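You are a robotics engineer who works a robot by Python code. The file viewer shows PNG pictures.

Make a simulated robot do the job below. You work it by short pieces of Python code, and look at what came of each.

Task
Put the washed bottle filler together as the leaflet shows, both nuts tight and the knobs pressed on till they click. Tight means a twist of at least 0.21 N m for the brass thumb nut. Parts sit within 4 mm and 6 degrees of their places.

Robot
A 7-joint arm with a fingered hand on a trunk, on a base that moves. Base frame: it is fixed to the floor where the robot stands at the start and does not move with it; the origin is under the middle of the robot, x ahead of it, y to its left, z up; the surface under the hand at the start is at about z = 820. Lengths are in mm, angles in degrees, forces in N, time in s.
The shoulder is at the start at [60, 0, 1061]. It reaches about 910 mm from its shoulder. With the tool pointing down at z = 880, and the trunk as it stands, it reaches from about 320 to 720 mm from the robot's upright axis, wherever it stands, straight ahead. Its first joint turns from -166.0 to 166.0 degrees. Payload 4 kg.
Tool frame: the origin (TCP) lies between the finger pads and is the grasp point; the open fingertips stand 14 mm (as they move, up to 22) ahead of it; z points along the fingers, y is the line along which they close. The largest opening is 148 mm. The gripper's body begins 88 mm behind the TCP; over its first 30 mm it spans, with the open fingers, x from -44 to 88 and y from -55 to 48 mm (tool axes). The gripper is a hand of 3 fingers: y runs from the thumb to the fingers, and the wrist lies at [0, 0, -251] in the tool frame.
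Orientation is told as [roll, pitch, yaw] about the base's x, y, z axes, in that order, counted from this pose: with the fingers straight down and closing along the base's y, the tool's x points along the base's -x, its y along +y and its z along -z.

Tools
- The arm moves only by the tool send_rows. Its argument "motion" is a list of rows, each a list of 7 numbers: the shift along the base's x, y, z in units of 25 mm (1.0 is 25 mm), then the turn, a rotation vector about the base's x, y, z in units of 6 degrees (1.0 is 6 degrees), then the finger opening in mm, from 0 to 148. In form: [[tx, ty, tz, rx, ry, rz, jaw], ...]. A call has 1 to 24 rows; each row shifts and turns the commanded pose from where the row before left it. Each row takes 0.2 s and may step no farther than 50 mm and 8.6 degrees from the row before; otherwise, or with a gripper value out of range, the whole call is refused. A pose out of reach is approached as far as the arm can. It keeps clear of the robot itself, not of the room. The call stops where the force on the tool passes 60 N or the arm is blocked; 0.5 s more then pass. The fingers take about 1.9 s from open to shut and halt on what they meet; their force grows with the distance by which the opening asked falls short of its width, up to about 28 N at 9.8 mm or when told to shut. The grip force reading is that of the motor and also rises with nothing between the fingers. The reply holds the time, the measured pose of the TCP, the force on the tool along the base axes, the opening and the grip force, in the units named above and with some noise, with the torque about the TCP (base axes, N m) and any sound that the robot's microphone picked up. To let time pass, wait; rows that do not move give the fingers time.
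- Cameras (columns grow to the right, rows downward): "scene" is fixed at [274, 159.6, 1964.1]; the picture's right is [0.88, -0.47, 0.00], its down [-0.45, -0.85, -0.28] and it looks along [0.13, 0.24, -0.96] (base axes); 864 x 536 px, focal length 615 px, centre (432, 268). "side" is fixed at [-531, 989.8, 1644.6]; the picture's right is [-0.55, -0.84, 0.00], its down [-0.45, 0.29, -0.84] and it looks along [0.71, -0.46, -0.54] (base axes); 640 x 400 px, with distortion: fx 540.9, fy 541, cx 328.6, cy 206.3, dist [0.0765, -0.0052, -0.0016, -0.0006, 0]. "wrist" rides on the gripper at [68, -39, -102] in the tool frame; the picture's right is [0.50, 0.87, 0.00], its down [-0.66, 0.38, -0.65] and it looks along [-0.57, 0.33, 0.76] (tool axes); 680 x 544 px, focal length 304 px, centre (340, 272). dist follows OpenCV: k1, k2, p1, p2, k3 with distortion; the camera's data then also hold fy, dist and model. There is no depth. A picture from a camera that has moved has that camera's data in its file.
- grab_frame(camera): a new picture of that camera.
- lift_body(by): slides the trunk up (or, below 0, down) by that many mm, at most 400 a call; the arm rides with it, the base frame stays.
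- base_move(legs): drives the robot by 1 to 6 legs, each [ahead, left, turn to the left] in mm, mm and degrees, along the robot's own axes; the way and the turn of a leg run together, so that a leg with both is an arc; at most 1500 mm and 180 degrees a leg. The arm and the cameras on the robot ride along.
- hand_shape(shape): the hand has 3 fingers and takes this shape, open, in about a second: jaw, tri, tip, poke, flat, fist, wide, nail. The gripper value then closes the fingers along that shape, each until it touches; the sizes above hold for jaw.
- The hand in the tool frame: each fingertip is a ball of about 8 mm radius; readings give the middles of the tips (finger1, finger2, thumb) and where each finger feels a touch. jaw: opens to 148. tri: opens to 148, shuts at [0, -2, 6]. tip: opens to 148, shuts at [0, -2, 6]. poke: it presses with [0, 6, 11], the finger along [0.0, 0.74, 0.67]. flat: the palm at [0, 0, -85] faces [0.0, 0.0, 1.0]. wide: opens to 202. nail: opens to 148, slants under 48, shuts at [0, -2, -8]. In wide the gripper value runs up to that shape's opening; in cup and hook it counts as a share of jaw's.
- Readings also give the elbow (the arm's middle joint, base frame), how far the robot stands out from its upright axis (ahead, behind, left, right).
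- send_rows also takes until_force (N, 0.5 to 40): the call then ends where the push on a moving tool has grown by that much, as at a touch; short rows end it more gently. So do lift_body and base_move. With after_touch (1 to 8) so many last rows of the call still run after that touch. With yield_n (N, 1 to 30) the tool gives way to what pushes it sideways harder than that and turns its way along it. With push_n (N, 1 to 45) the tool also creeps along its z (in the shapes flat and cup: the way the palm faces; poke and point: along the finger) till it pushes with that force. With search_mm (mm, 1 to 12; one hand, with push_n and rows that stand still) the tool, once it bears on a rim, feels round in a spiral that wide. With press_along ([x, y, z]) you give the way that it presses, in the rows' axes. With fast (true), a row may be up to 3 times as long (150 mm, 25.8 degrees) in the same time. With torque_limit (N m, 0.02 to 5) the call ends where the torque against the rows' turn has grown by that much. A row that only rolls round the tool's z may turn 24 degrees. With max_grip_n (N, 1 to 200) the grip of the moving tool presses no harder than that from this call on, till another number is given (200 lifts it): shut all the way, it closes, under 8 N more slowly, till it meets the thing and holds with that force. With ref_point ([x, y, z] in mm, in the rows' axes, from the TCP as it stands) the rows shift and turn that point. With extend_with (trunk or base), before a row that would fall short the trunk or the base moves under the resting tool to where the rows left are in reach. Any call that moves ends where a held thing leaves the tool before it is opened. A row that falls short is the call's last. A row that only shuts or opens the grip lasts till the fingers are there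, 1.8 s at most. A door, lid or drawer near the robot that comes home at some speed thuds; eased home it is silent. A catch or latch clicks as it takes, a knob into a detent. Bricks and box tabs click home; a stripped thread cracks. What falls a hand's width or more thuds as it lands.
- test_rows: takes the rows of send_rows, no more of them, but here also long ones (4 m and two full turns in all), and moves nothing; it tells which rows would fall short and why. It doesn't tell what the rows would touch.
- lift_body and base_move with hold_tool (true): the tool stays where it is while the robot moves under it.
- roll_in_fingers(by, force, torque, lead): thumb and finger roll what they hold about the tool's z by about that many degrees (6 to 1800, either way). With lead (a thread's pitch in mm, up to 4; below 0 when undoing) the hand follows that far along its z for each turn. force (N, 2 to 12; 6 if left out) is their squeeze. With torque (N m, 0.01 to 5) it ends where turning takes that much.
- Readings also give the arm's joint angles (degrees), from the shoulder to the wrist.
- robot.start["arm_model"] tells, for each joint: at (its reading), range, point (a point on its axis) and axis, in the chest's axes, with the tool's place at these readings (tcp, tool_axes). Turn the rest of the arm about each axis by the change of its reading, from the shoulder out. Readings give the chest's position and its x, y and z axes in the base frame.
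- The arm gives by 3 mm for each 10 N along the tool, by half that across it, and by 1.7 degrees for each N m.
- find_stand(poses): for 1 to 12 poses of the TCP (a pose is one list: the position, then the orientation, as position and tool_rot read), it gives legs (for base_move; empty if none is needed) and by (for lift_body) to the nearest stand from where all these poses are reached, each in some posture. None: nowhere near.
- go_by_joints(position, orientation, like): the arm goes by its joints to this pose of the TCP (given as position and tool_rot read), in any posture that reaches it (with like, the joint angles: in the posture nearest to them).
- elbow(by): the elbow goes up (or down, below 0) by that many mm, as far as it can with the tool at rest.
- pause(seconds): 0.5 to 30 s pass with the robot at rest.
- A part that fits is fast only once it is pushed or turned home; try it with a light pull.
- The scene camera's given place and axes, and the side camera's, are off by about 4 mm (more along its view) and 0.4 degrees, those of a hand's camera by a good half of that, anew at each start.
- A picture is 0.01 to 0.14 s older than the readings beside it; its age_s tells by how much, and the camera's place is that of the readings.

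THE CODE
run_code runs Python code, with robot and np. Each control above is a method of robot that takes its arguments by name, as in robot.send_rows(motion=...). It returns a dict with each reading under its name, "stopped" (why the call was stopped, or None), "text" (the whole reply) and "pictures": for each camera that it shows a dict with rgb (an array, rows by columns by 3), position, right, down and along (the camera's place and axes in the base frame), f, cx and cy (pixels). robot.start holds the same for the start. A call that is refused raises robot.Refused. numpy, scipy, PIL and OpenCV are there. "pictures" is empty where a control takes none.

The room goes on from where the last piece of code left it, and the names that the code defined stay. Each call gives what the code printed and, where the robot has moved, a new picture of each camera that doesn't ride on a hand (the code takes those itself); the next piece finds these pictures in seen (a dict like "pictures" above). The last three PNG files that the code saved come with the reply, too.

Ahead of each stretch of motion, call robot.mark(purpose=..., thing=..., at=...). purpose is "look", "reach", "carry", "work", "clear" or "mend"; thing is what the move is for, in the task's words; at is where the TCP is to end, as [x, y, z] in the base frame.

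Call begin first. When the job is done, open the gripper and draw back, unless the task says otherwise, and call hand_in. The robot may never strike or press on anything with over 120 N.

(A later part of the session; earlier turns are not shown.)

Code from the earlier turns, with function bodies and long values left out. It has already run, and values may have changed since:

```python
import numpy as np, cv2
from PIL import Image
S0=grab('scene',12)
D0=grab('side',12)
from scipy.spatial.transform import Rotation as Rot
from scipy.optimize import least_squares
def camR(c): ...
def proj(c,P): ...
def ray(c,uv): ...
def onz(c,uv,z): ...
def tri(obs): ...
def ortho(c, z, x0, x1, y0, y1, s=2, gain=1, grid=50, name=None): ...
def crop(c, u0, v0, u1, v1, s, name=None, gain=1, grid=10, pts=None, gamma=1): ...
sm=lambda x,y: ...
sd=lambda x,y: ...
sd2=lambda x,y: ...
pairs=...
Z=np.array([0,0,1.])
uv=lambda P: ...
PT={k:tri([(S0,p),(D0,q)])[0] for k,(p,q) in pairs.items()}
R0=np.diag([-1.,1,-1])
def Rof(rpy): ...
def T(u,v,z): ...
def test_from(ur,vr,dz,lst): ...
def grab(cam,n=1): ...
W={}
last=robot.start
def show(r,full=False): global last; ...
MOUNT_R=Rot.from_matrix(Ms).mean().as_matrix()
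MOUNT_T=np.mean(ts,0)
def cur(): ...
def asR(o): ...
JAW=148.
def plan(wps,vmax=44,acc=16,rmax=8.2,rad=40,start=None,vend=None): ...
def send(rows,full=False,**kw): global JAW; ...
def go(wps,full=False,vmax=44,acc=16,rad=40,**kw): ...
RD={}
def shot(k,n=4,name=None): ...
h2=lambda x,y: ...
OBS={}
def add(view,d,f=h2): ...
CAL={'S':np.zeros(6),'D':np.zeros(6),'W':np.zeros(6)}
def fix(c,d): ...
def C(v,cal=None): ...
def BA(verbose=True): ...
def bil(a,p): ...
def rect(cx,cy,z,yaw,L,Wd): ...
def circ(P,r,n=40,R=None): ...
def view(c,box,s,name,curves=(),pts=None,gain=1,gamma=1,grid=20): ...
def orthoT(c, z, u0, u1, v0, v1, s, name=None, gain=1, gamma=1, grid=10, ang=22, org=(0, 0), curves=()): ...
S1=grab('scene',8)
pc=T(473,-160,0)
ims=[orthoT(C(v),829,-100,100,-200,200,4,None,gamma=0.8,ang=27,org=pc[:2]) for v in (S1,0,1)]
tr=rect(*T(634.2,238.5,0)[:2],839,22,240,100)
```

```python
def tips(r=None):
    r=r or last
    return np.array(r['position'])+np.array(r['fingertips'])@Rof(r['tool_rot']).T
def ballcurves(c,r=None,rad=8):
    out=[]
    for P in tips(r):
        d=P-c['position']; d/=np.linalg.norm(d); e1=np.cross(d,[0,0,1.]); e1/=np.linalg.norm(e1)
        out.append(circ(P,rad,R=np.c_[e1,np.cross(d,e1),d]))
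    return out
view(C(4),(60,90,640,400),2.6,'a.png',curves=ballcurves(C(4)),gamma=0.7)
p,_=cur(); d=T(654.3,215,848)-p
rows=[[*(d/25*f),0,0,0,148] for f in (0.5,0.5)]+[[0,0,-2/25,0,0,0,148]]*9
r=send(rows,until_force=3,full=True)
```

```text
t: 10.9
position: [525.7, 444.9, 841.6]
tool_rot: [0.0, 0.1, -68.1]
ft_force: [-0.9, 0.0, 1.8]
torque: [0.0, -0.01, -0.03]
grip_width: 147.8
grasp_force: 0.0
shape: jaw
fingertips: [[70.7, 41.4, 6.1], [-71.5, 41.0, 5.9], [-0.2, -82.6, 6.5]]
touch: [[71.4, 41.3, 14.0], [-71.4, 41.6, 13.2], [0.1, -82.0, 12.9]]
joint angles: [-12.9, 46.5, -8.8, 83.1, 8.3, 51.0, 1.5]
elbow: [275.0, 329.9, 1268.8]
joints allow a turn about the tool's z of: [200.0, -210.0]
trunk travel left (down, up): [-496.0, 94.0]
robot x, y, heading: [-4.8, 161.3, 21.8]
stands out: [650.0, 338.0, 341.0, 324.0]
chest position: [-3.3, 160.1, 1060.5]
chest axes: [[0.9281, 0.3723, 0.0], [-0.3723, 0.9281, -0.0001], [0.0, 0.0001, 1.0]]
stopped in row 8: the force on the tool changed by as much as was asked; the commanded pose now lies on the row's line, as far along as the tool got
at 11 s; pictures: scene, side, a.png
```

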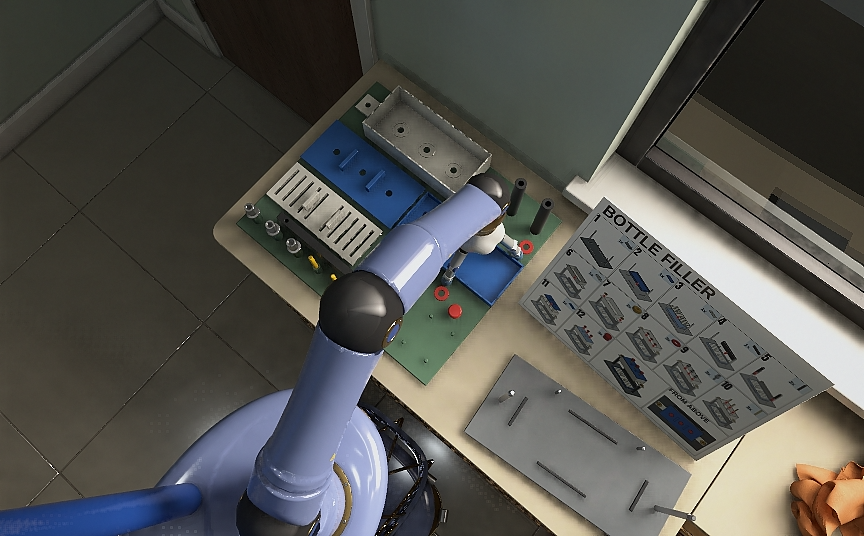

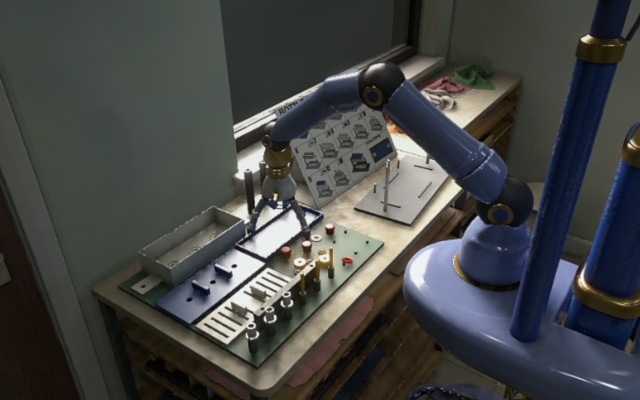

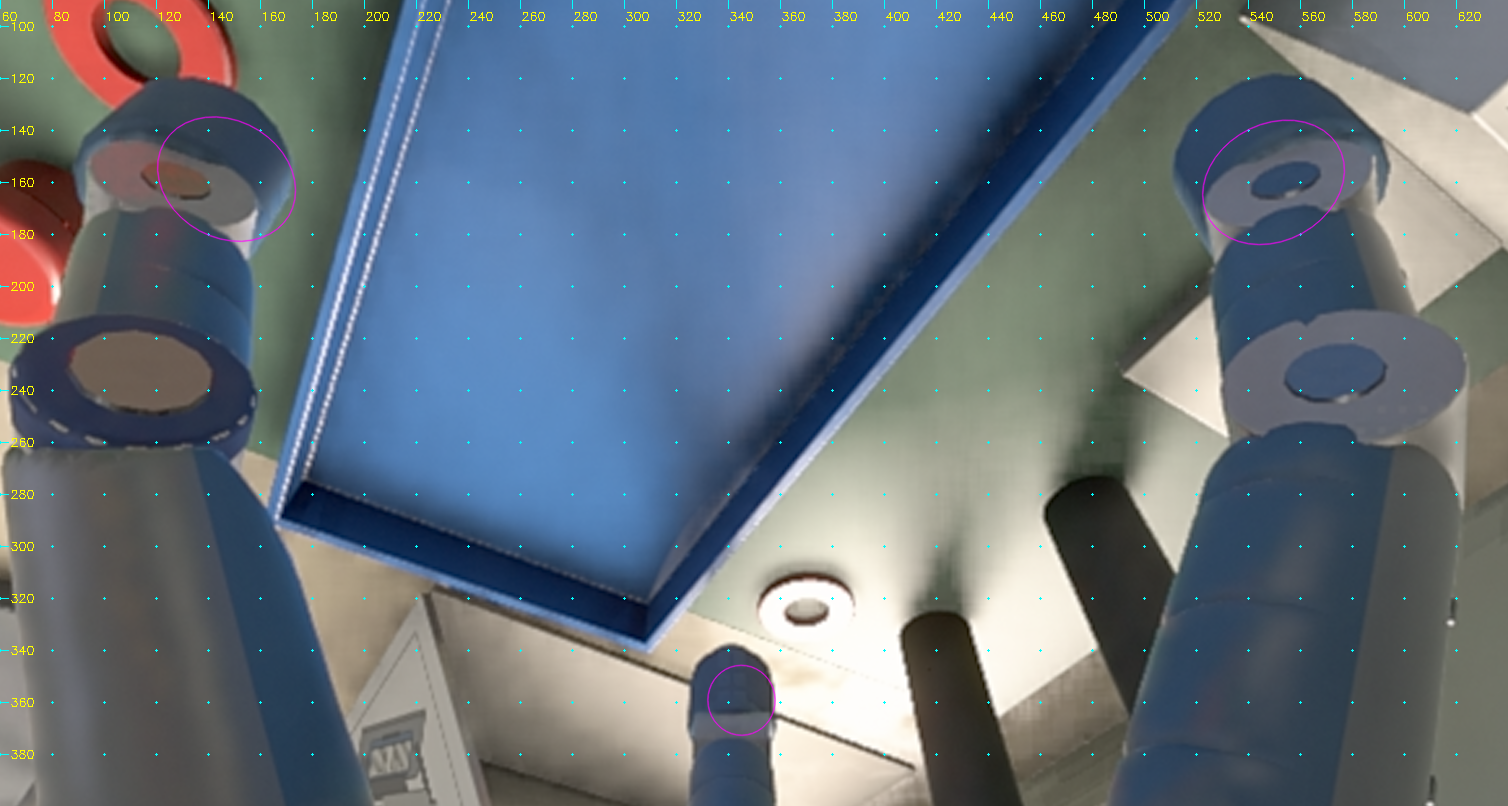

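```python
shot(5,name='a.png')
for k in (3,4,5):
    r=RD[k]; Rt=Rof(r['tool_rot'])
    print(k,(Rt.T@(W[k]['position']-r['position'])).round(2),np.degrees(Rot.from_matrix(camR(W[k])@Rt@MOUNT_R.T).as_rotvec()).round(2),W[k]['sd'].round(2))
def toolof(c):
    Rt=camR(c).T@MOUNT_R; return c['position']-Rt@MOUNT_T,Rt
for k in range(6): 
    p,Rt=toolof(W[k]); print(k,uv(p),Rot.from_matrix(Rt@R0).as_euler('xyz',degrees=True).round(2))
print(MOUNT_T)
orthoT(C(5),841,560,730,100,330,6,'b.png',gamma=0.8,curves=[tr]+[circ(P,8) for P in tips()])
```

```text
3 [  69.1   -40.68 -102.15] [ 0.01  0.   -0.03] [0. 0. 0.]
4 [  68.08  -42.11 -101.48] [-0.1  -0.07  0.04] [0. 0. 0.]
5 [  69.51  -40.03 -100.78] [-0.01 -0.12  0.09] [0. 0. 0.]
0 [ 327.8 -141.6 1105.8] [-0.08  0.01  0.02]
1 [ 356.4   -8.7 1106. ] [-0.1  -0.03 21.85]
2 [ 413.1  140.6 1105.1] [-1.200e-01  2.000e-02  2.193e+01]
3 [ 557.   213.6 1020.3] [  0.12   0.1  -68.02]
4 [652.7 213.4 870.7] [-3.000e-02  2.100e-01 -6.802e+01]
5 [653.3 215.7 840.2] [ 2.000e-02  1.200e-01 -6.795e+01]
[  69.4941263   -39.00707693 -102.16541514]
at 11 s; pictures: a.png, b.png
```

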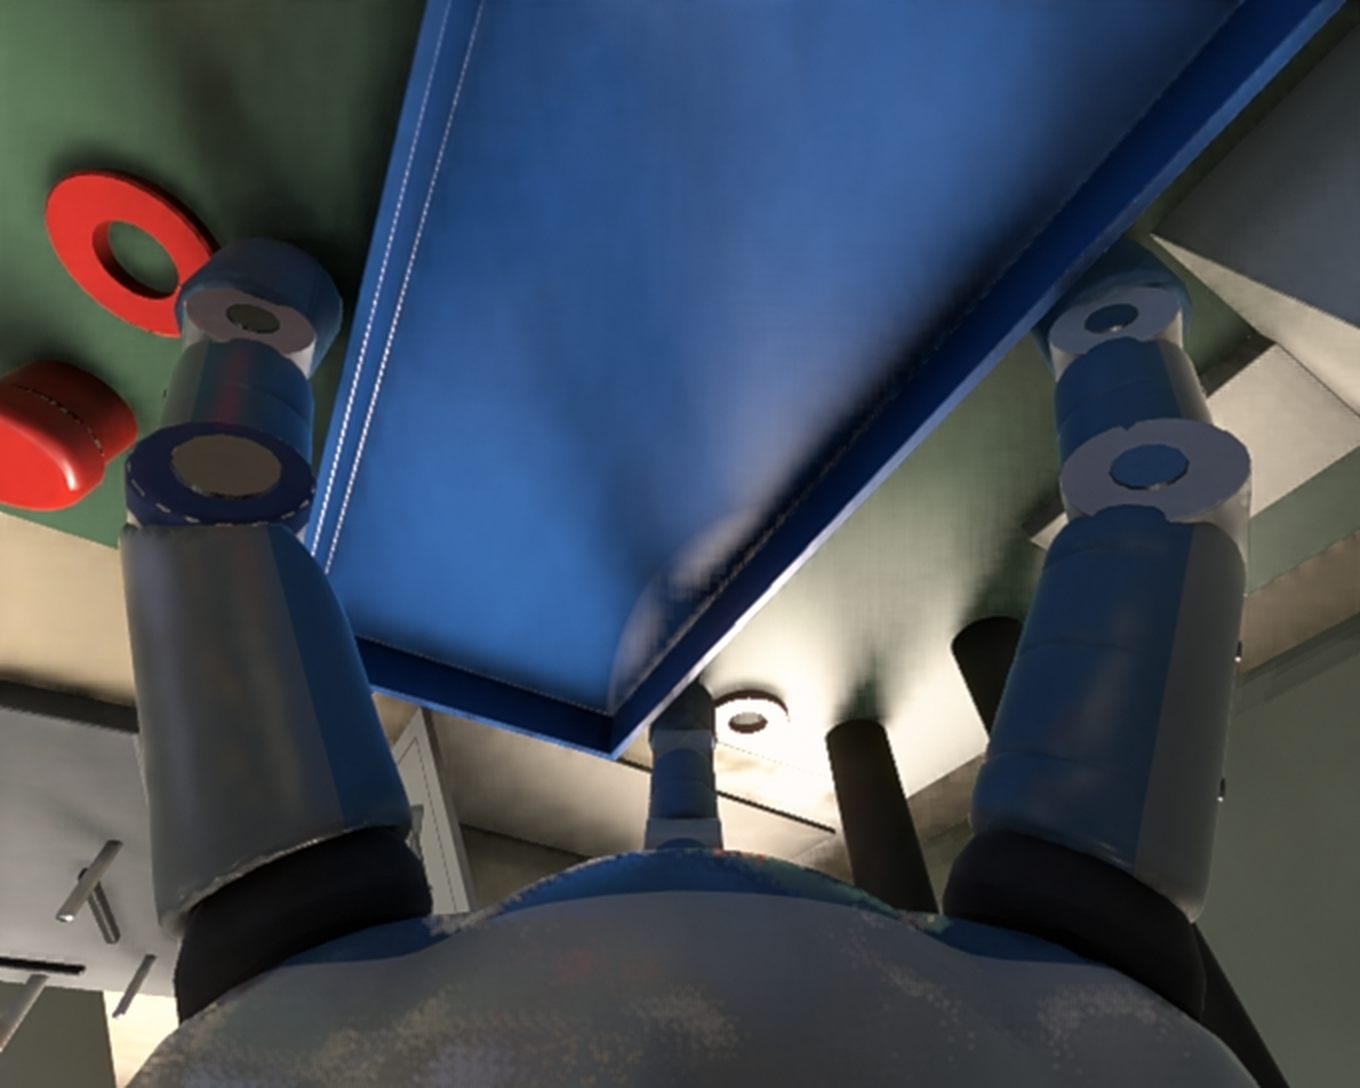

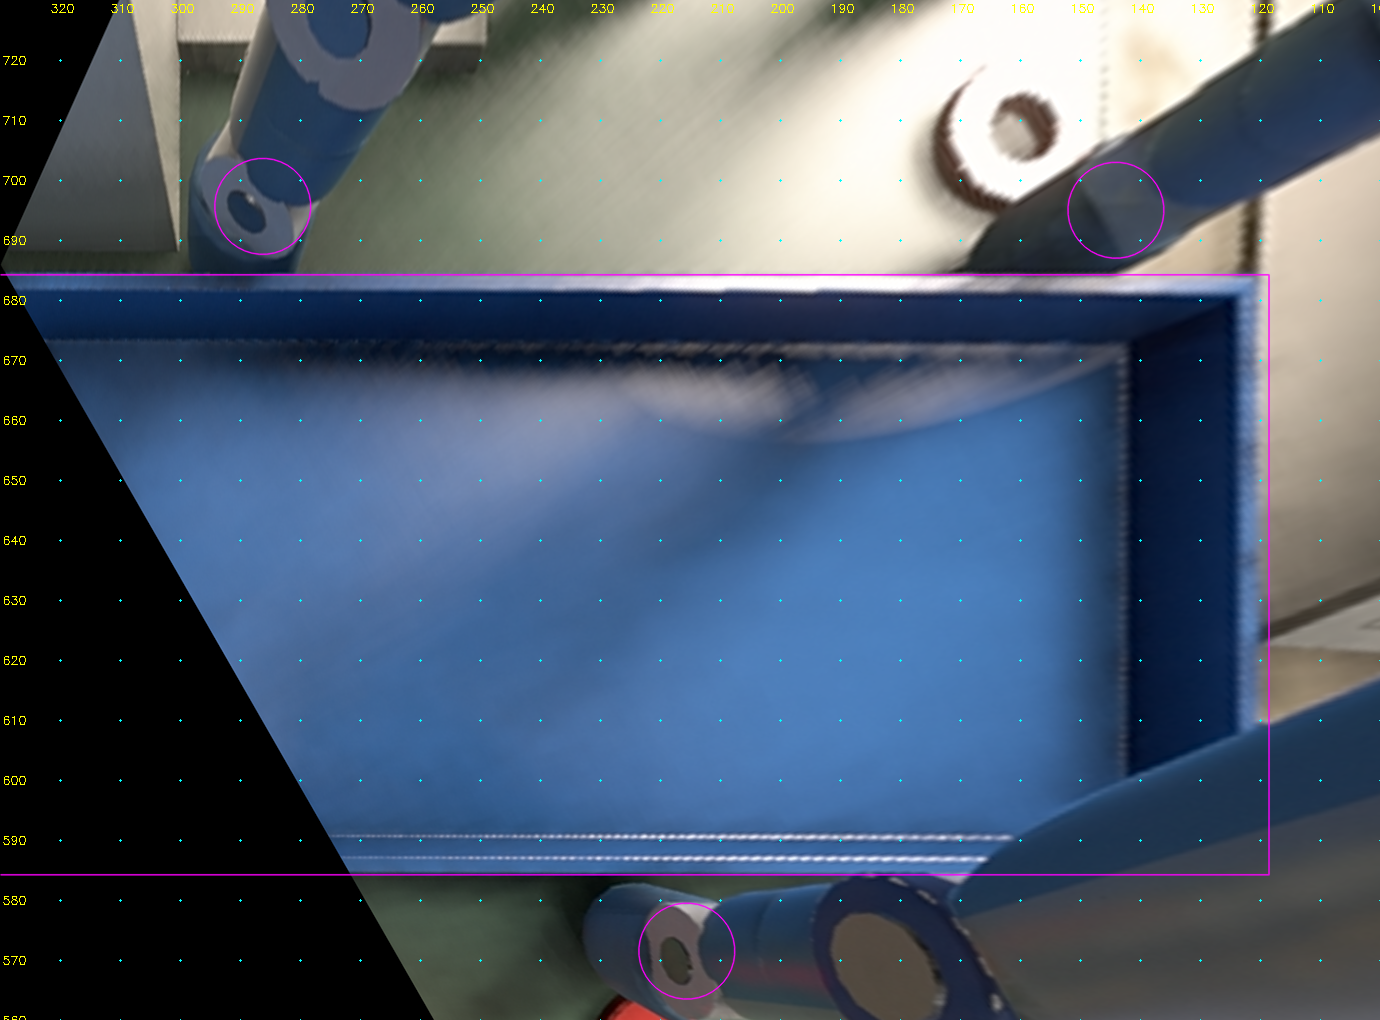

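```python
MOUNT_T=np.array([68,-39.2,-102.])
robot.mark(purpose='reach',thing='drip tray',at=list(T(654,215,843.5)))
r=send([[0,0,2.5/25,0,0,0,148],[0,0,0,0,0,0,120]],max_grip_n=15,full=True)
shot(6,name='a.png');
```

```text
t: 11.8
position: [525.8, 444.0, 843.4]
tool_rot: [0.1, 0.1, -68.1]
ft_force: [-0.3, 0.9, 0.5]
torque: [0.01, 0.02, -0.04]
grip_width: 135.7
grasp_force: 15.2
shape: jaw
fingertips: [[64.2, 38.6, 6.8], [-62.7, 37.7, 7.1], [0.3, -75.3, 6.2]]
touch: [[63.0, 31.0, 3.4], [-62.1, 31.1, 2.6], [-0.6, -69.5, 4.1]]
joint angles: [-12.9, 46.3, -8.8, 83.1, 8.3, 51.2, 1.5]
elbow: [276.5, 332.2, 1267.6]
joints allow a turn about the tool's z of: [200.0, -210.0]
trunk travel left (down, up): [-496.0, 94.0]
robot x, y, heading: [-4.8, 161.3, 21.8]
stands out: [649.0, 338.0, 341.0, 324.0]
chest position: [-3.2, 160.1, 1060.5]
chest axes: [[0.9281, 0.3723, -0.0001], [-0.3723, 0.9281, -0.0001], [0.0001, 0.0001, 1.0]]
at 12 s; pictures: scene, side, a.png
```

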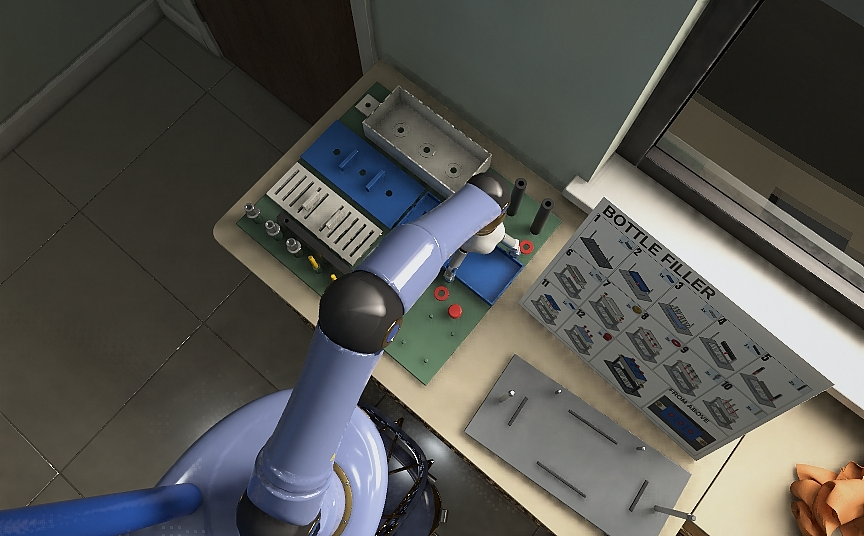

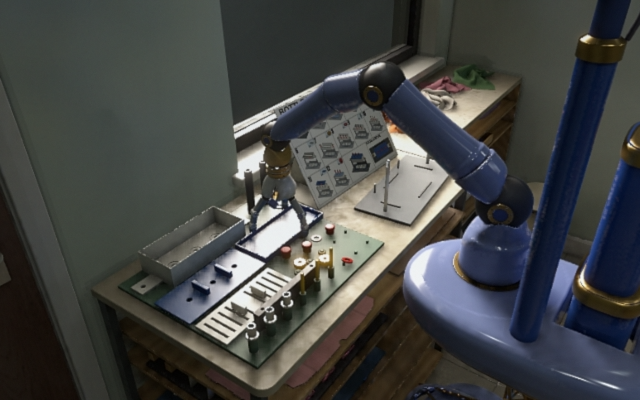

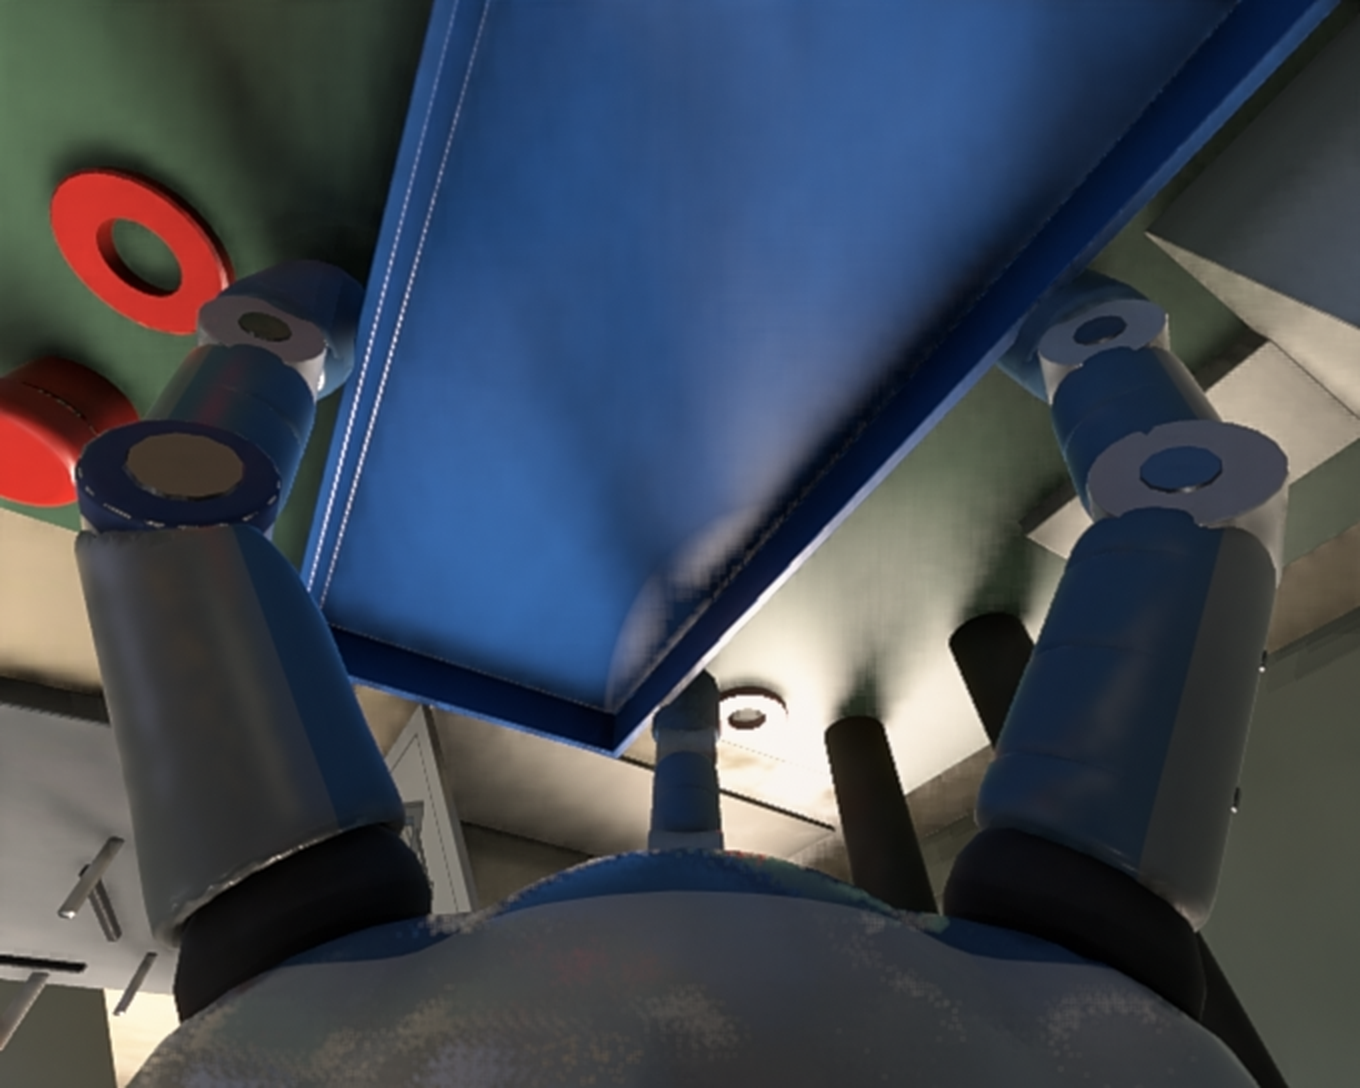

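```python
PC=T(473,-160.5,0); PA=27.0
def PL(a,b,z):
    t=np.radians(PA); return PC+a*np.array([np.cos(t),np.sin(t),0])+b*np.array([-np.sin(t),np.cos(t),0])+Z*z
def pl(P):
    t=np.radians(PA); d=np.array(P)-PC; return np.round([d@[np.cos(t),np.sin(t),0],d@[-np.sin(t),np.cos(t),0],P[2]],2)
robot.mark(purpose='carry',thing='drip tray',at=list(PL(19.3,-23.5,845)))
go([(T(654,215,890),-68)],vmax=25,acc=9,full=True)
shot(7,name='a.png');
```

```text
t: 13.3
position: [525.1, 446.7, 889.8]
tool_rot: [-0.2, -0.4, -68.0]
ft_force: [0.9, -0.9, -1.7]
torque: [-0.01, -0.04, 0.0]
grip_width: 126.7
grasp_force: 15.5
shape: jaw
fingertips: [[53.3, 34.3, 9.8], [-51.2, 34.7, 8.5], [-0.3, -75.0, 5.8]]
touch: [[54.0, 30.3, 7.3], [-50.8, 29.0, 6.7], [-0.3, -70.4, -2.7]]
joint angles: [-13.5, 42.4, -9.4, 81.0, 7.2, 57.4, 2.5]
elbow: [259.8, 323.9, 1289.0]
joints allow a turn about the tool's z of: [200.0, -210.0]
trunk travel left (down, up): [-496.0, 94.0]
robot x, y, heading: [-4.8, 161.3, 21.8]
stands out: [648.0, 338.0, 341.0, 324.0]
chest position: [-3.1, 160.2, 1060.5]
chest axes: [[0.9281, 0.3723, -0.0002], [-0.3723, 0.9281, -0.0001], [0.0002, 0.0001, 1.0]]
at 13 s; pictures: scene, side, a.png
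```

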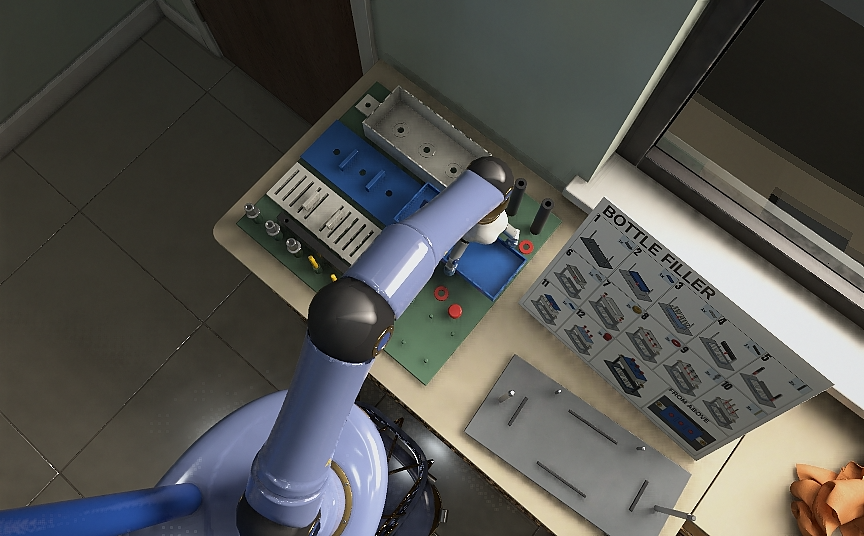

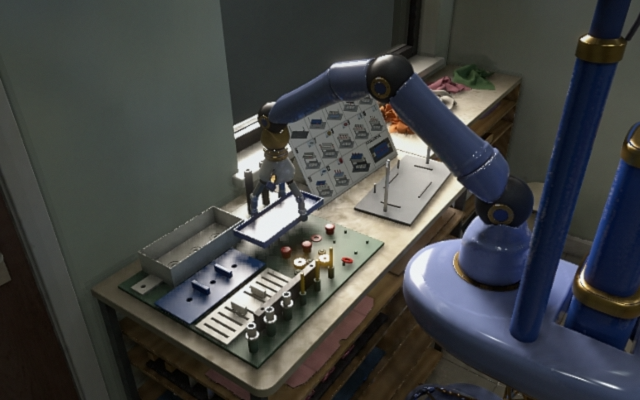

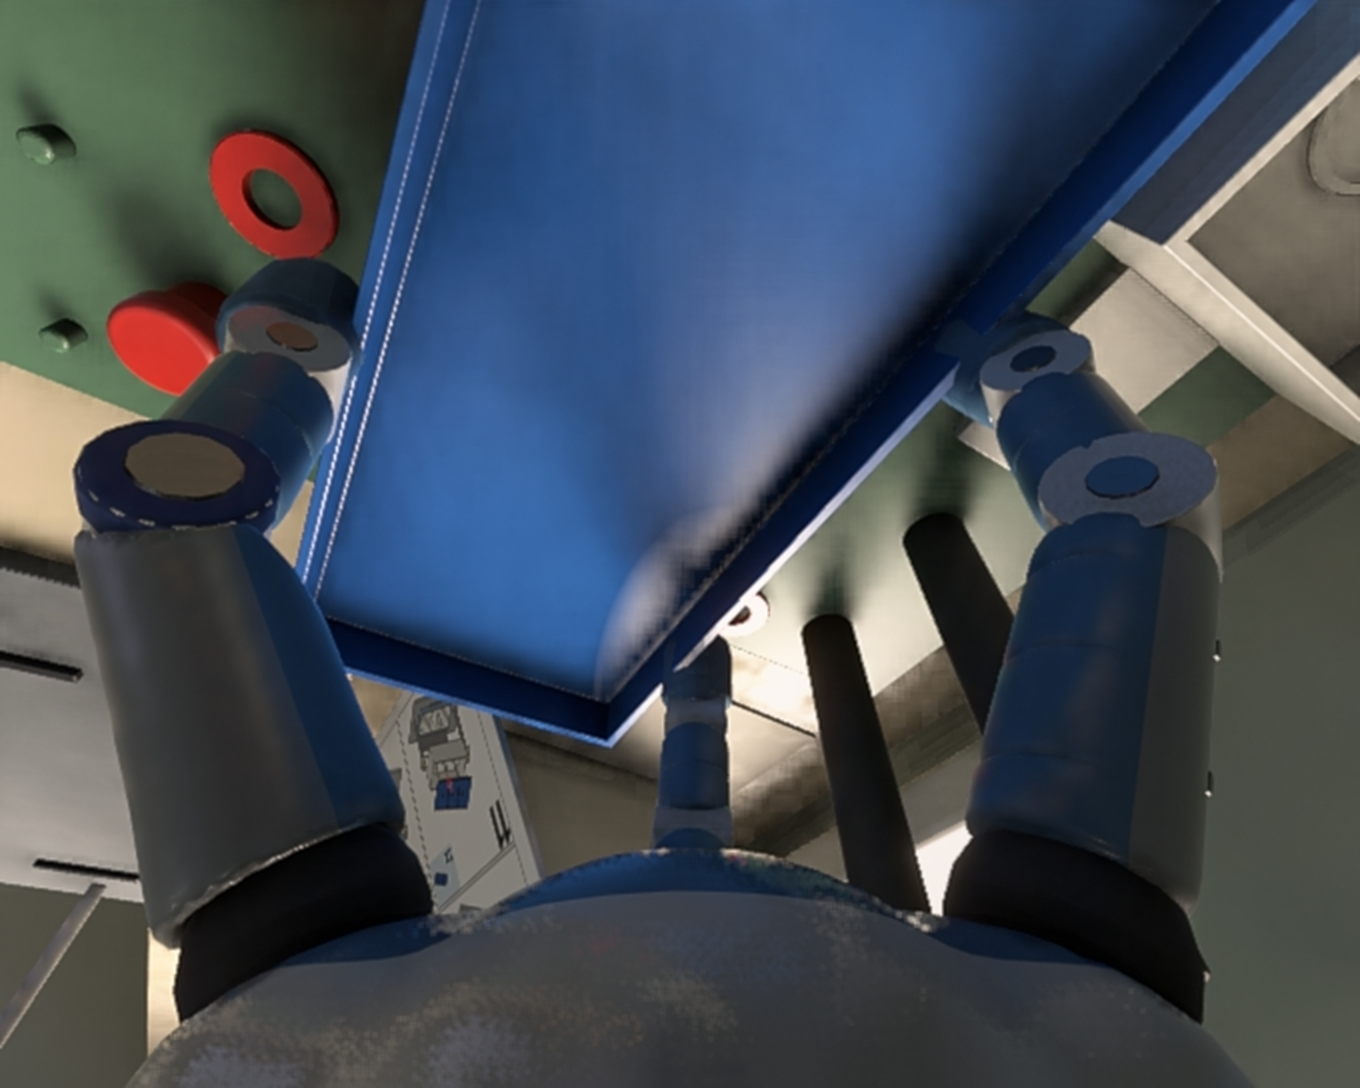

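```python
go([(T(630,210,1045),-68),(PL(19.3,-23.5,1045),-63),(PL(19.3,-23.5,872),-63)],vmax=40,acc=12,rad=[70,50],full=True)
shot(8,name='a.png');
```

```text
t: 18.0
position: [527.0, 14.6, 870.0]
tool_rot: [-0.2, 0.4, -63.1]
ft_force: [-0.4, 0.4, 0.4]
torque: [-0.02, -0.06, -0.02]
grip_width: 124.4
grasp_force: 12.3
shape: jaw
fingertips: [[52.2, 34.0, 9.0], [-52.2, 33.6, 8.4], [-0.4, -77.1, 5.5]]
touch: [[53.4, 28.6, 6.8], [-51.4, 27.8, 8.6], [0.0, -72.5, -3.3]]
joint angles: [29.2, 38.9, -17.0, 92.8, 14.0, 50.7, -56.7]
elbow: [284.9, 140.4, 1301.8]
joints allow a turn about the tool's z of: [260.0, -170.0]
trunk travel left (down, up): [-496.0, 94.0]
robot x, y, heading: [-4.8, 161.3, 21.8]
stands out: [495.0, 338.0, 341.0, 401.0]
chest position: [-3.1, 160.0, 1060.5]
chest axes: [[0.9281, 0.3723, -0.0002], [-0.3723, 0.9281, 0.0001], [0.0002, 0.0, 1.0]]
at 18 s; pictures: scene, side, a.png
```

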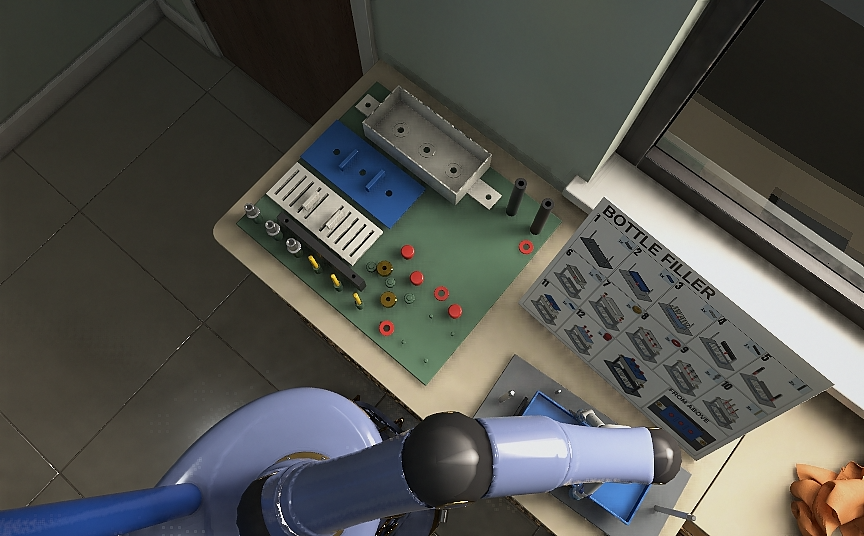

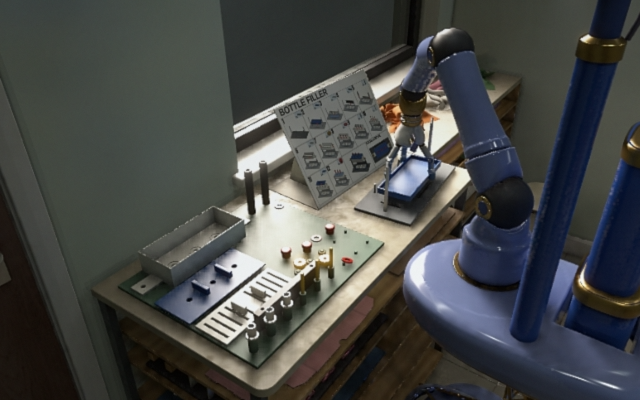

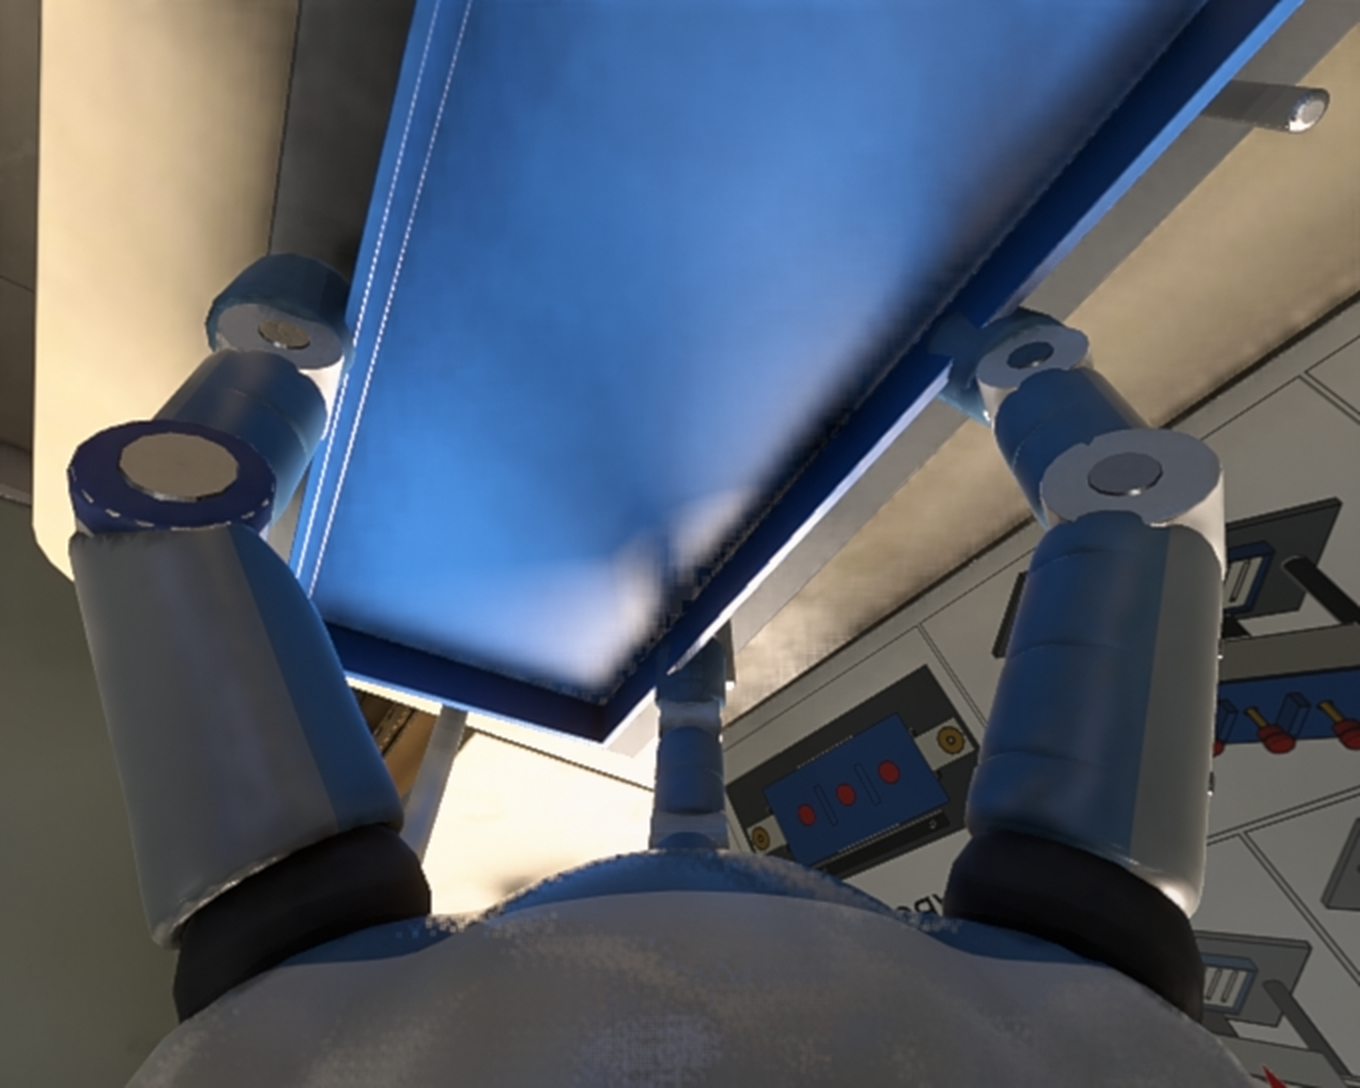

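```python
def edges(c,pts,tan,w,pol=None,lin=False):
    p=proj(c,pts); t=proj(c,pts+tan*0.3)-p; t/=np.linalg.norm(t,axis=1,keepdims=True)+1e-9
    n=np.c_[-t[:,1],t[:,0]]
    s=np.arange(-w-1,w+1.01,0.25)
    img=c['f32']
    prof=0
    for o in (-0.7,0,0.7):
        q=p[:,None,:]+n[:,None,:]*s[None,:,None]+o*t[:,None,:]
        prof=prof+bil(img,q.reshape(-1,2)).reshape(len(p),len(s),3)/3
    g3=prof[:,4:]-prof[:,:-4]; sg=s[2:-2]
    g=np.linalg.norm(g3,axis=2) if pol is None else np.maximum(g3@np.array(pol,float),0)
    gw=g*np.exp(-0.5*(sg/(w*1.2))**2)
    i=np.clip(gw.argmax(1),1,len(sg)-2); k=np.arange(len(p))
    a,b,cc=g[k,i-1],g[k,i],g[k,i+1]; off=np.clip(0.5*(a-cc)/(a-2*b+cc-1e-9),-1,1)
    d=sg[i]+off*0.25
    H,Wd=img.shape[:2]
    ok=(b>6)&(np.abs(d)<w)&(p[:,0]>3)&(p[:,0]<Wd-3)&(p[:,1]>3)&(p[:,1]<H-3)
    return p+n*d[:,None],n,ok,b
def seg(A,B,n=25):
    A=np.array(A,float);B=np.array(B,float); return np.linspace(A,B,n),np.tile((B-A)/np.linalg.norm(B-A),(n,1))
def arc(P,r,a0=0,a1=360,n=36,R=None):
    t=np.radians(np.linspace(a0,a1,n,endpoint=(a1-a0<360))); R=np.eye(3) if R is None else R
    return np.array(P)+np.c_[r*np.cos(t),r*np.sin(t),0*t]@R.T,np.c_[-np.sin(t),np.cos(t),0*t]@R.T
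def efit(model,x0,ws=(4,2.5,1.5,1.5),prior=None,quiet=False):
    """model(x) -> list of (cam,(pts,tan)[,pol])"""
    x=np.array(x0,float)
    for w in ws:
        E=[edges(m[0],*m[1],w,m[2] if len(m)>2 else None) for m in model(x)]
        def res(y):
            out=[(((proj(m[0],m[1][0])-e[0])*e[1]).sum(1))[e[2]]/0.3 for m,e in zip(model(y),E)]
            if prior is not None: out.append((y-np.array(x0))/np.array(prior))
            return np.concatenate(out)
        s=least_squares(res,x,loss='cauchy',f_scale=max(1,w/1.5)); x=s.x
    if not quiet:
        r=res(x)*0.3; print('fit',x.round(2),'inl %d/%d'%((np.abs(r)<0.5).sum(),sum(len(e[2]) for e in E)),'med %.2f'%np.median(np.abs(r)))
    return x
def frame(P,rx,ry,yaw): 
    R=Rot.from_euler('z',yaw,degrees=True).as_matrix()@Rot.from_euler('xy',[rx,ry],degrees=True).as_matrix()
    return lambda a,b,z=0:np.array(P)+R@np.array([a,b,z],float)
c=C(8); tcp=toolof(W[8])[0]; print('tcp',pl(tcp),pl(cur()[0]))
def tray_m(x):
    f=frame(PL(*x[:3]),x[3],x[4],PA+x[5])
    return [(c,seg(f(-50,35),f(-50,-45))),(c,seg(f(50,85),f(50,42))),(c,seg(f(50,5),f(50,-50))),(c,seg(f(47,85),f(47,42))),(c,seg(f(47,5),f(47,-50))),
            (c,seg(f(-30,-120),f(48,-120))),(c,seg(f(-30,-117),f(45,-117))),(c,seg(f(47,80,-13),f(47,0,-13))),(c,seg(f(-30,-117,-13),f(40,-117,-13)))]
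x=efit(tray_m,[-2.5,0,866.5,0,0,0],ws=(5,3,2,1.5))
def plate_m(y):
    f=frame(PL(y[0],y[1],826),0,0,PA+y[2])
    return [(c,seg(f(-85,40),f(-85,-10))),(c,seg(f(85,100),f(85,40))),(c,seg(f(85,10),f(85,-70)))]
y=efit(plate_m,[0,0,0],prior=[3,3,1])
view(c,(0,0,680,440),2.3,'a.png',curves=[m[1][0] for m in tray_m(x)+plate_m(y)]+[circ(PL(69,85,857),2.5),circ(PL(0,-160,826),4),circ(PL(0,-160,900),4)],gamma=0.75)
```

```text
tcp [ 17.56 -24.15 871.86] [ 18.98 -25.13 870.  ]
fit [-1.320e+00 -3.670e+00  8.674e+02  7.000e-02  3.190e+00 -5.600e-01] inl 131/225 med 0.33
fit [1.69 0.   0.07] inl 47/75 med 0.11
at 18 s; pictures: a.png
```

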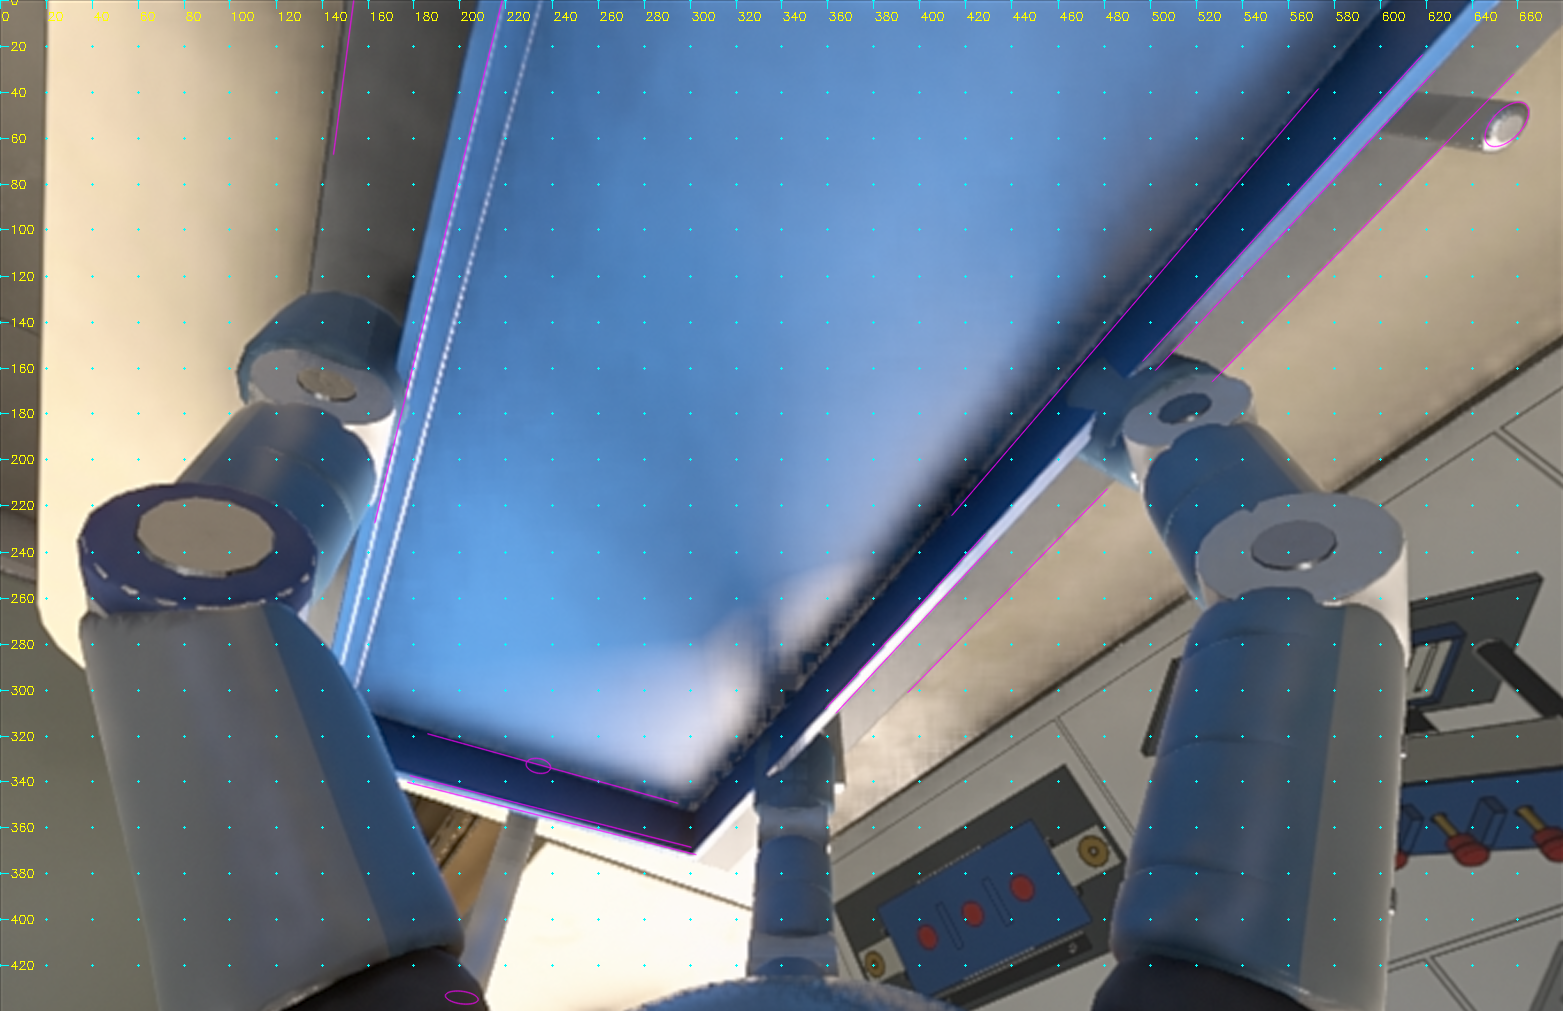

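```python
def tray_m(x):
    f=frame(PL(*x[:3]),x[3],x[4],PA+x[5]); L=120;t=3;D=x[6]
    return [(c,seg(f(-50,35),f(-50,-12)),[0,0,1]),(c,seg(f(50,42),f(50,85)),[1,0,0]),(c,seg(f(50,5),f(50,-50))),(c,seg(f(50-t,42),f(50-t,85)),[0,0,1]),(c,seg(f(50-t,-50),f(50-t,5)),[0,0,1]),
            (c,seg(f(-30,-L),f(48,-L))),(c,seg(f(-30,-L+t),f(45,-L+t))),(c,seg(f(-30,-L+t,-D),f(40,-L+t,-D)))]
# manual line points for a start
def linefit(items,x0,fr,prior=None):
    def res(x):
        f=fr(x); out=[]
        for cam,A,B,ps in items:
            a,b=proj(cam,[f(*A),f(*B)]); n=np.array([a[1]-b[1],b[0]-a[0]]); n/=np.linalg.norm(n)
            out+=[(np.array(p)-a)@n/0.4 for p in ps]
        if prior is not None: out+=list((x-np.array(x0))/np.array(prior))
        return out
    s=least_squares(res,x0); print('linefit',s.x.round(2),np.round(np.array(res(s.x))*0.4,1)); return s.x
x=linefit([(c,(-50,35),(-50,-45),[(208,0),(173.5,155),(146,282)]),(c,(50,80),(50,-45),[(651.5,0),(509,154),(380,293),(304,372)]),(c,(-30,-120),(50,-120),[(174,341),(302,372)])],[-3,0,868,0,0,0],lambda x:frame(PL(*x[:3]),x[3],x[4],PA+x[5]))
view(c,(100,0,680,400),2.8,'a.png',curves=[m[1][0] for m in tray_m(np.r_[x,13])],gamma=0.75)
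for k in (5,6,7):
    print(k,uv(toolof(W[k])[0]))
c6=C(6)
x6=linefit([(c6,(-50,35),(-50,-45),[(216.5,0),(182,145),(151,289)]),(c6,(50,80),(50,-45),[(670,0),(500,180),(310,379)]),(c6,(-30,-120),(50,-120),[(176,343),(309,379)])],[634,238,841,0,0,0],lambda x:frame(T(*x[:3]),x[3],x[4],22+x[5]))
```

```text
linefit [-2.7400e+00 -3.2800e+00  8.6953e+02  5.7000e-01  3.4400e+00 -2.6000e-01] [-0.1  0.3 -0.2  0.4 -0.4 -0.9  0.8 -0.   0. ]
5 [653.5 217.2 840.4]
6 [652.3 217.1 843.4]
7 [653.9 217.7 891.2]
linefit [ 6.3418e+02  2.4002e+02  8.4340e+02 -3.0000e-02  1.0900e+00  1.3000e-01] [-0.5  1.1 -0.5  0.2 -0.5  0.2 -0.   0. ]
at 18 s; pictures: a.png
```

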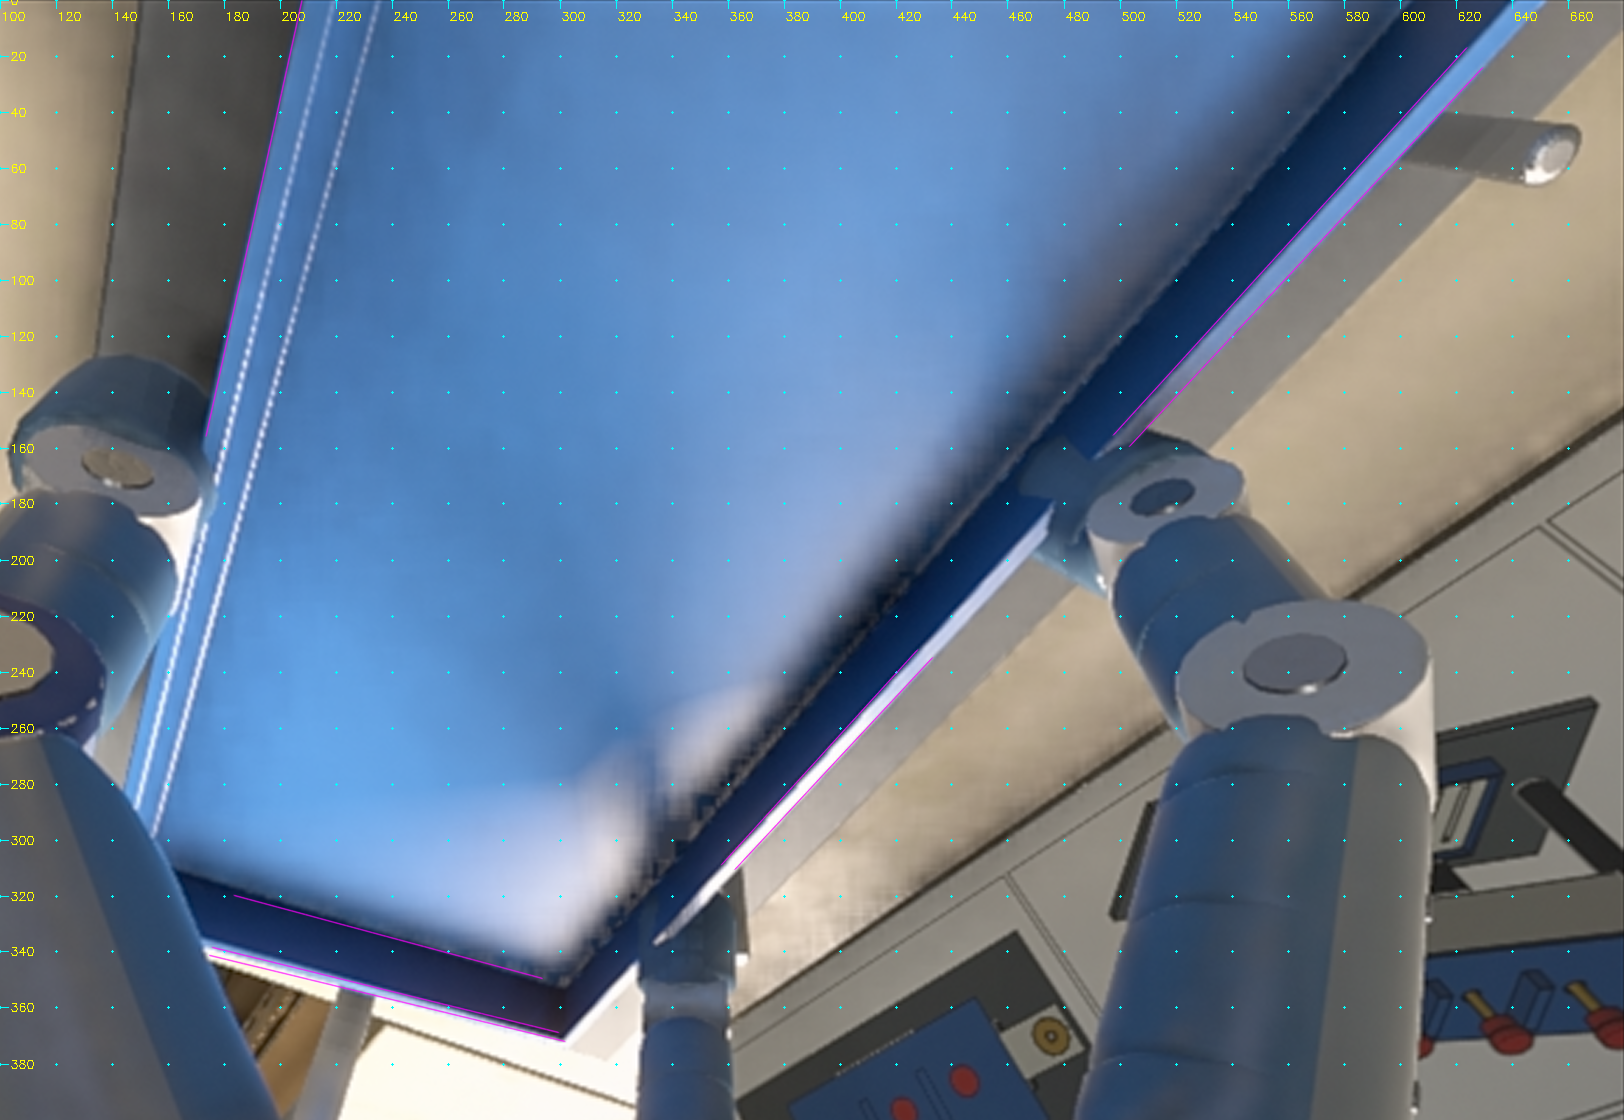

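```python
EA=PL(1,0,0)-PL(0,0,0); EB=PL(0,1,0)-PL(0,0,0)
def row(d=(0,0,0),rv=(0,0,0),jaw=None): return [*(float(a)/25 for a in d),*(float(a)/6 for a in rv),float(JAW if jaw is None else jaw)]
ref=PL(-3.7,-3.3,853.5)-tcp
d=EA*4.0+EB*3.3-Z*16; rv=-EB*1.6+Z*0.3
r=send([row(d/2,rv/2)]*2+[row(-Z*2)]*9,until_force=3,ref_point=[float(a) for a in ref],full=True)
shot(9,name='a.png');
```

```text
t: 20.0
position: [530.2, 19.7, 854.8]
tool_rot: [1.5, 0.5, -62.8]
ft_force: [-0.2, -0.2, -0.2]
torque: [0.02, 0.0, 0.0]
grip_width: 125.6
grasp_force: 14.2
shape: jaw
fingertips: [[52.2, 34.0, 9.0], [-51.9, 34.1, 9.8], [-0.4, -77.1, 5.5]]
touch: [[53.9, 29.6, 8.8], [-52.9, 28.3, 8.4], [0.0, -72.2, -2.9]]
joint angles: [30.2, 40.0, -15.5, 94.4, 15.5, 47.0, -58.2]
elbow: [292.5, 137.1, 1293.1]
joints allow a turn about the tool's z of: [260.0, -170.0]
trunk travel left (down, up): [-496.0, 94.0]
robot x, y, heading: [-4.8, 161.3, 21.8]
stands out: [496.0, 338.0, 341.0, 397.0]
chest position: [-3.2, 160.0, 1060.5]
chest axes: [[0.9281, 0.3723, -0.0001], [-0.3723, 0.9281, 0.0001], [0.0001, 0.0, 1.0]]
stopped in row 6: the force on the tool changed by as much as was asked; the commanded pose now lies on the row's line, as far along as the tool got
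at 20 s; pictures: scene, side, a.png
```

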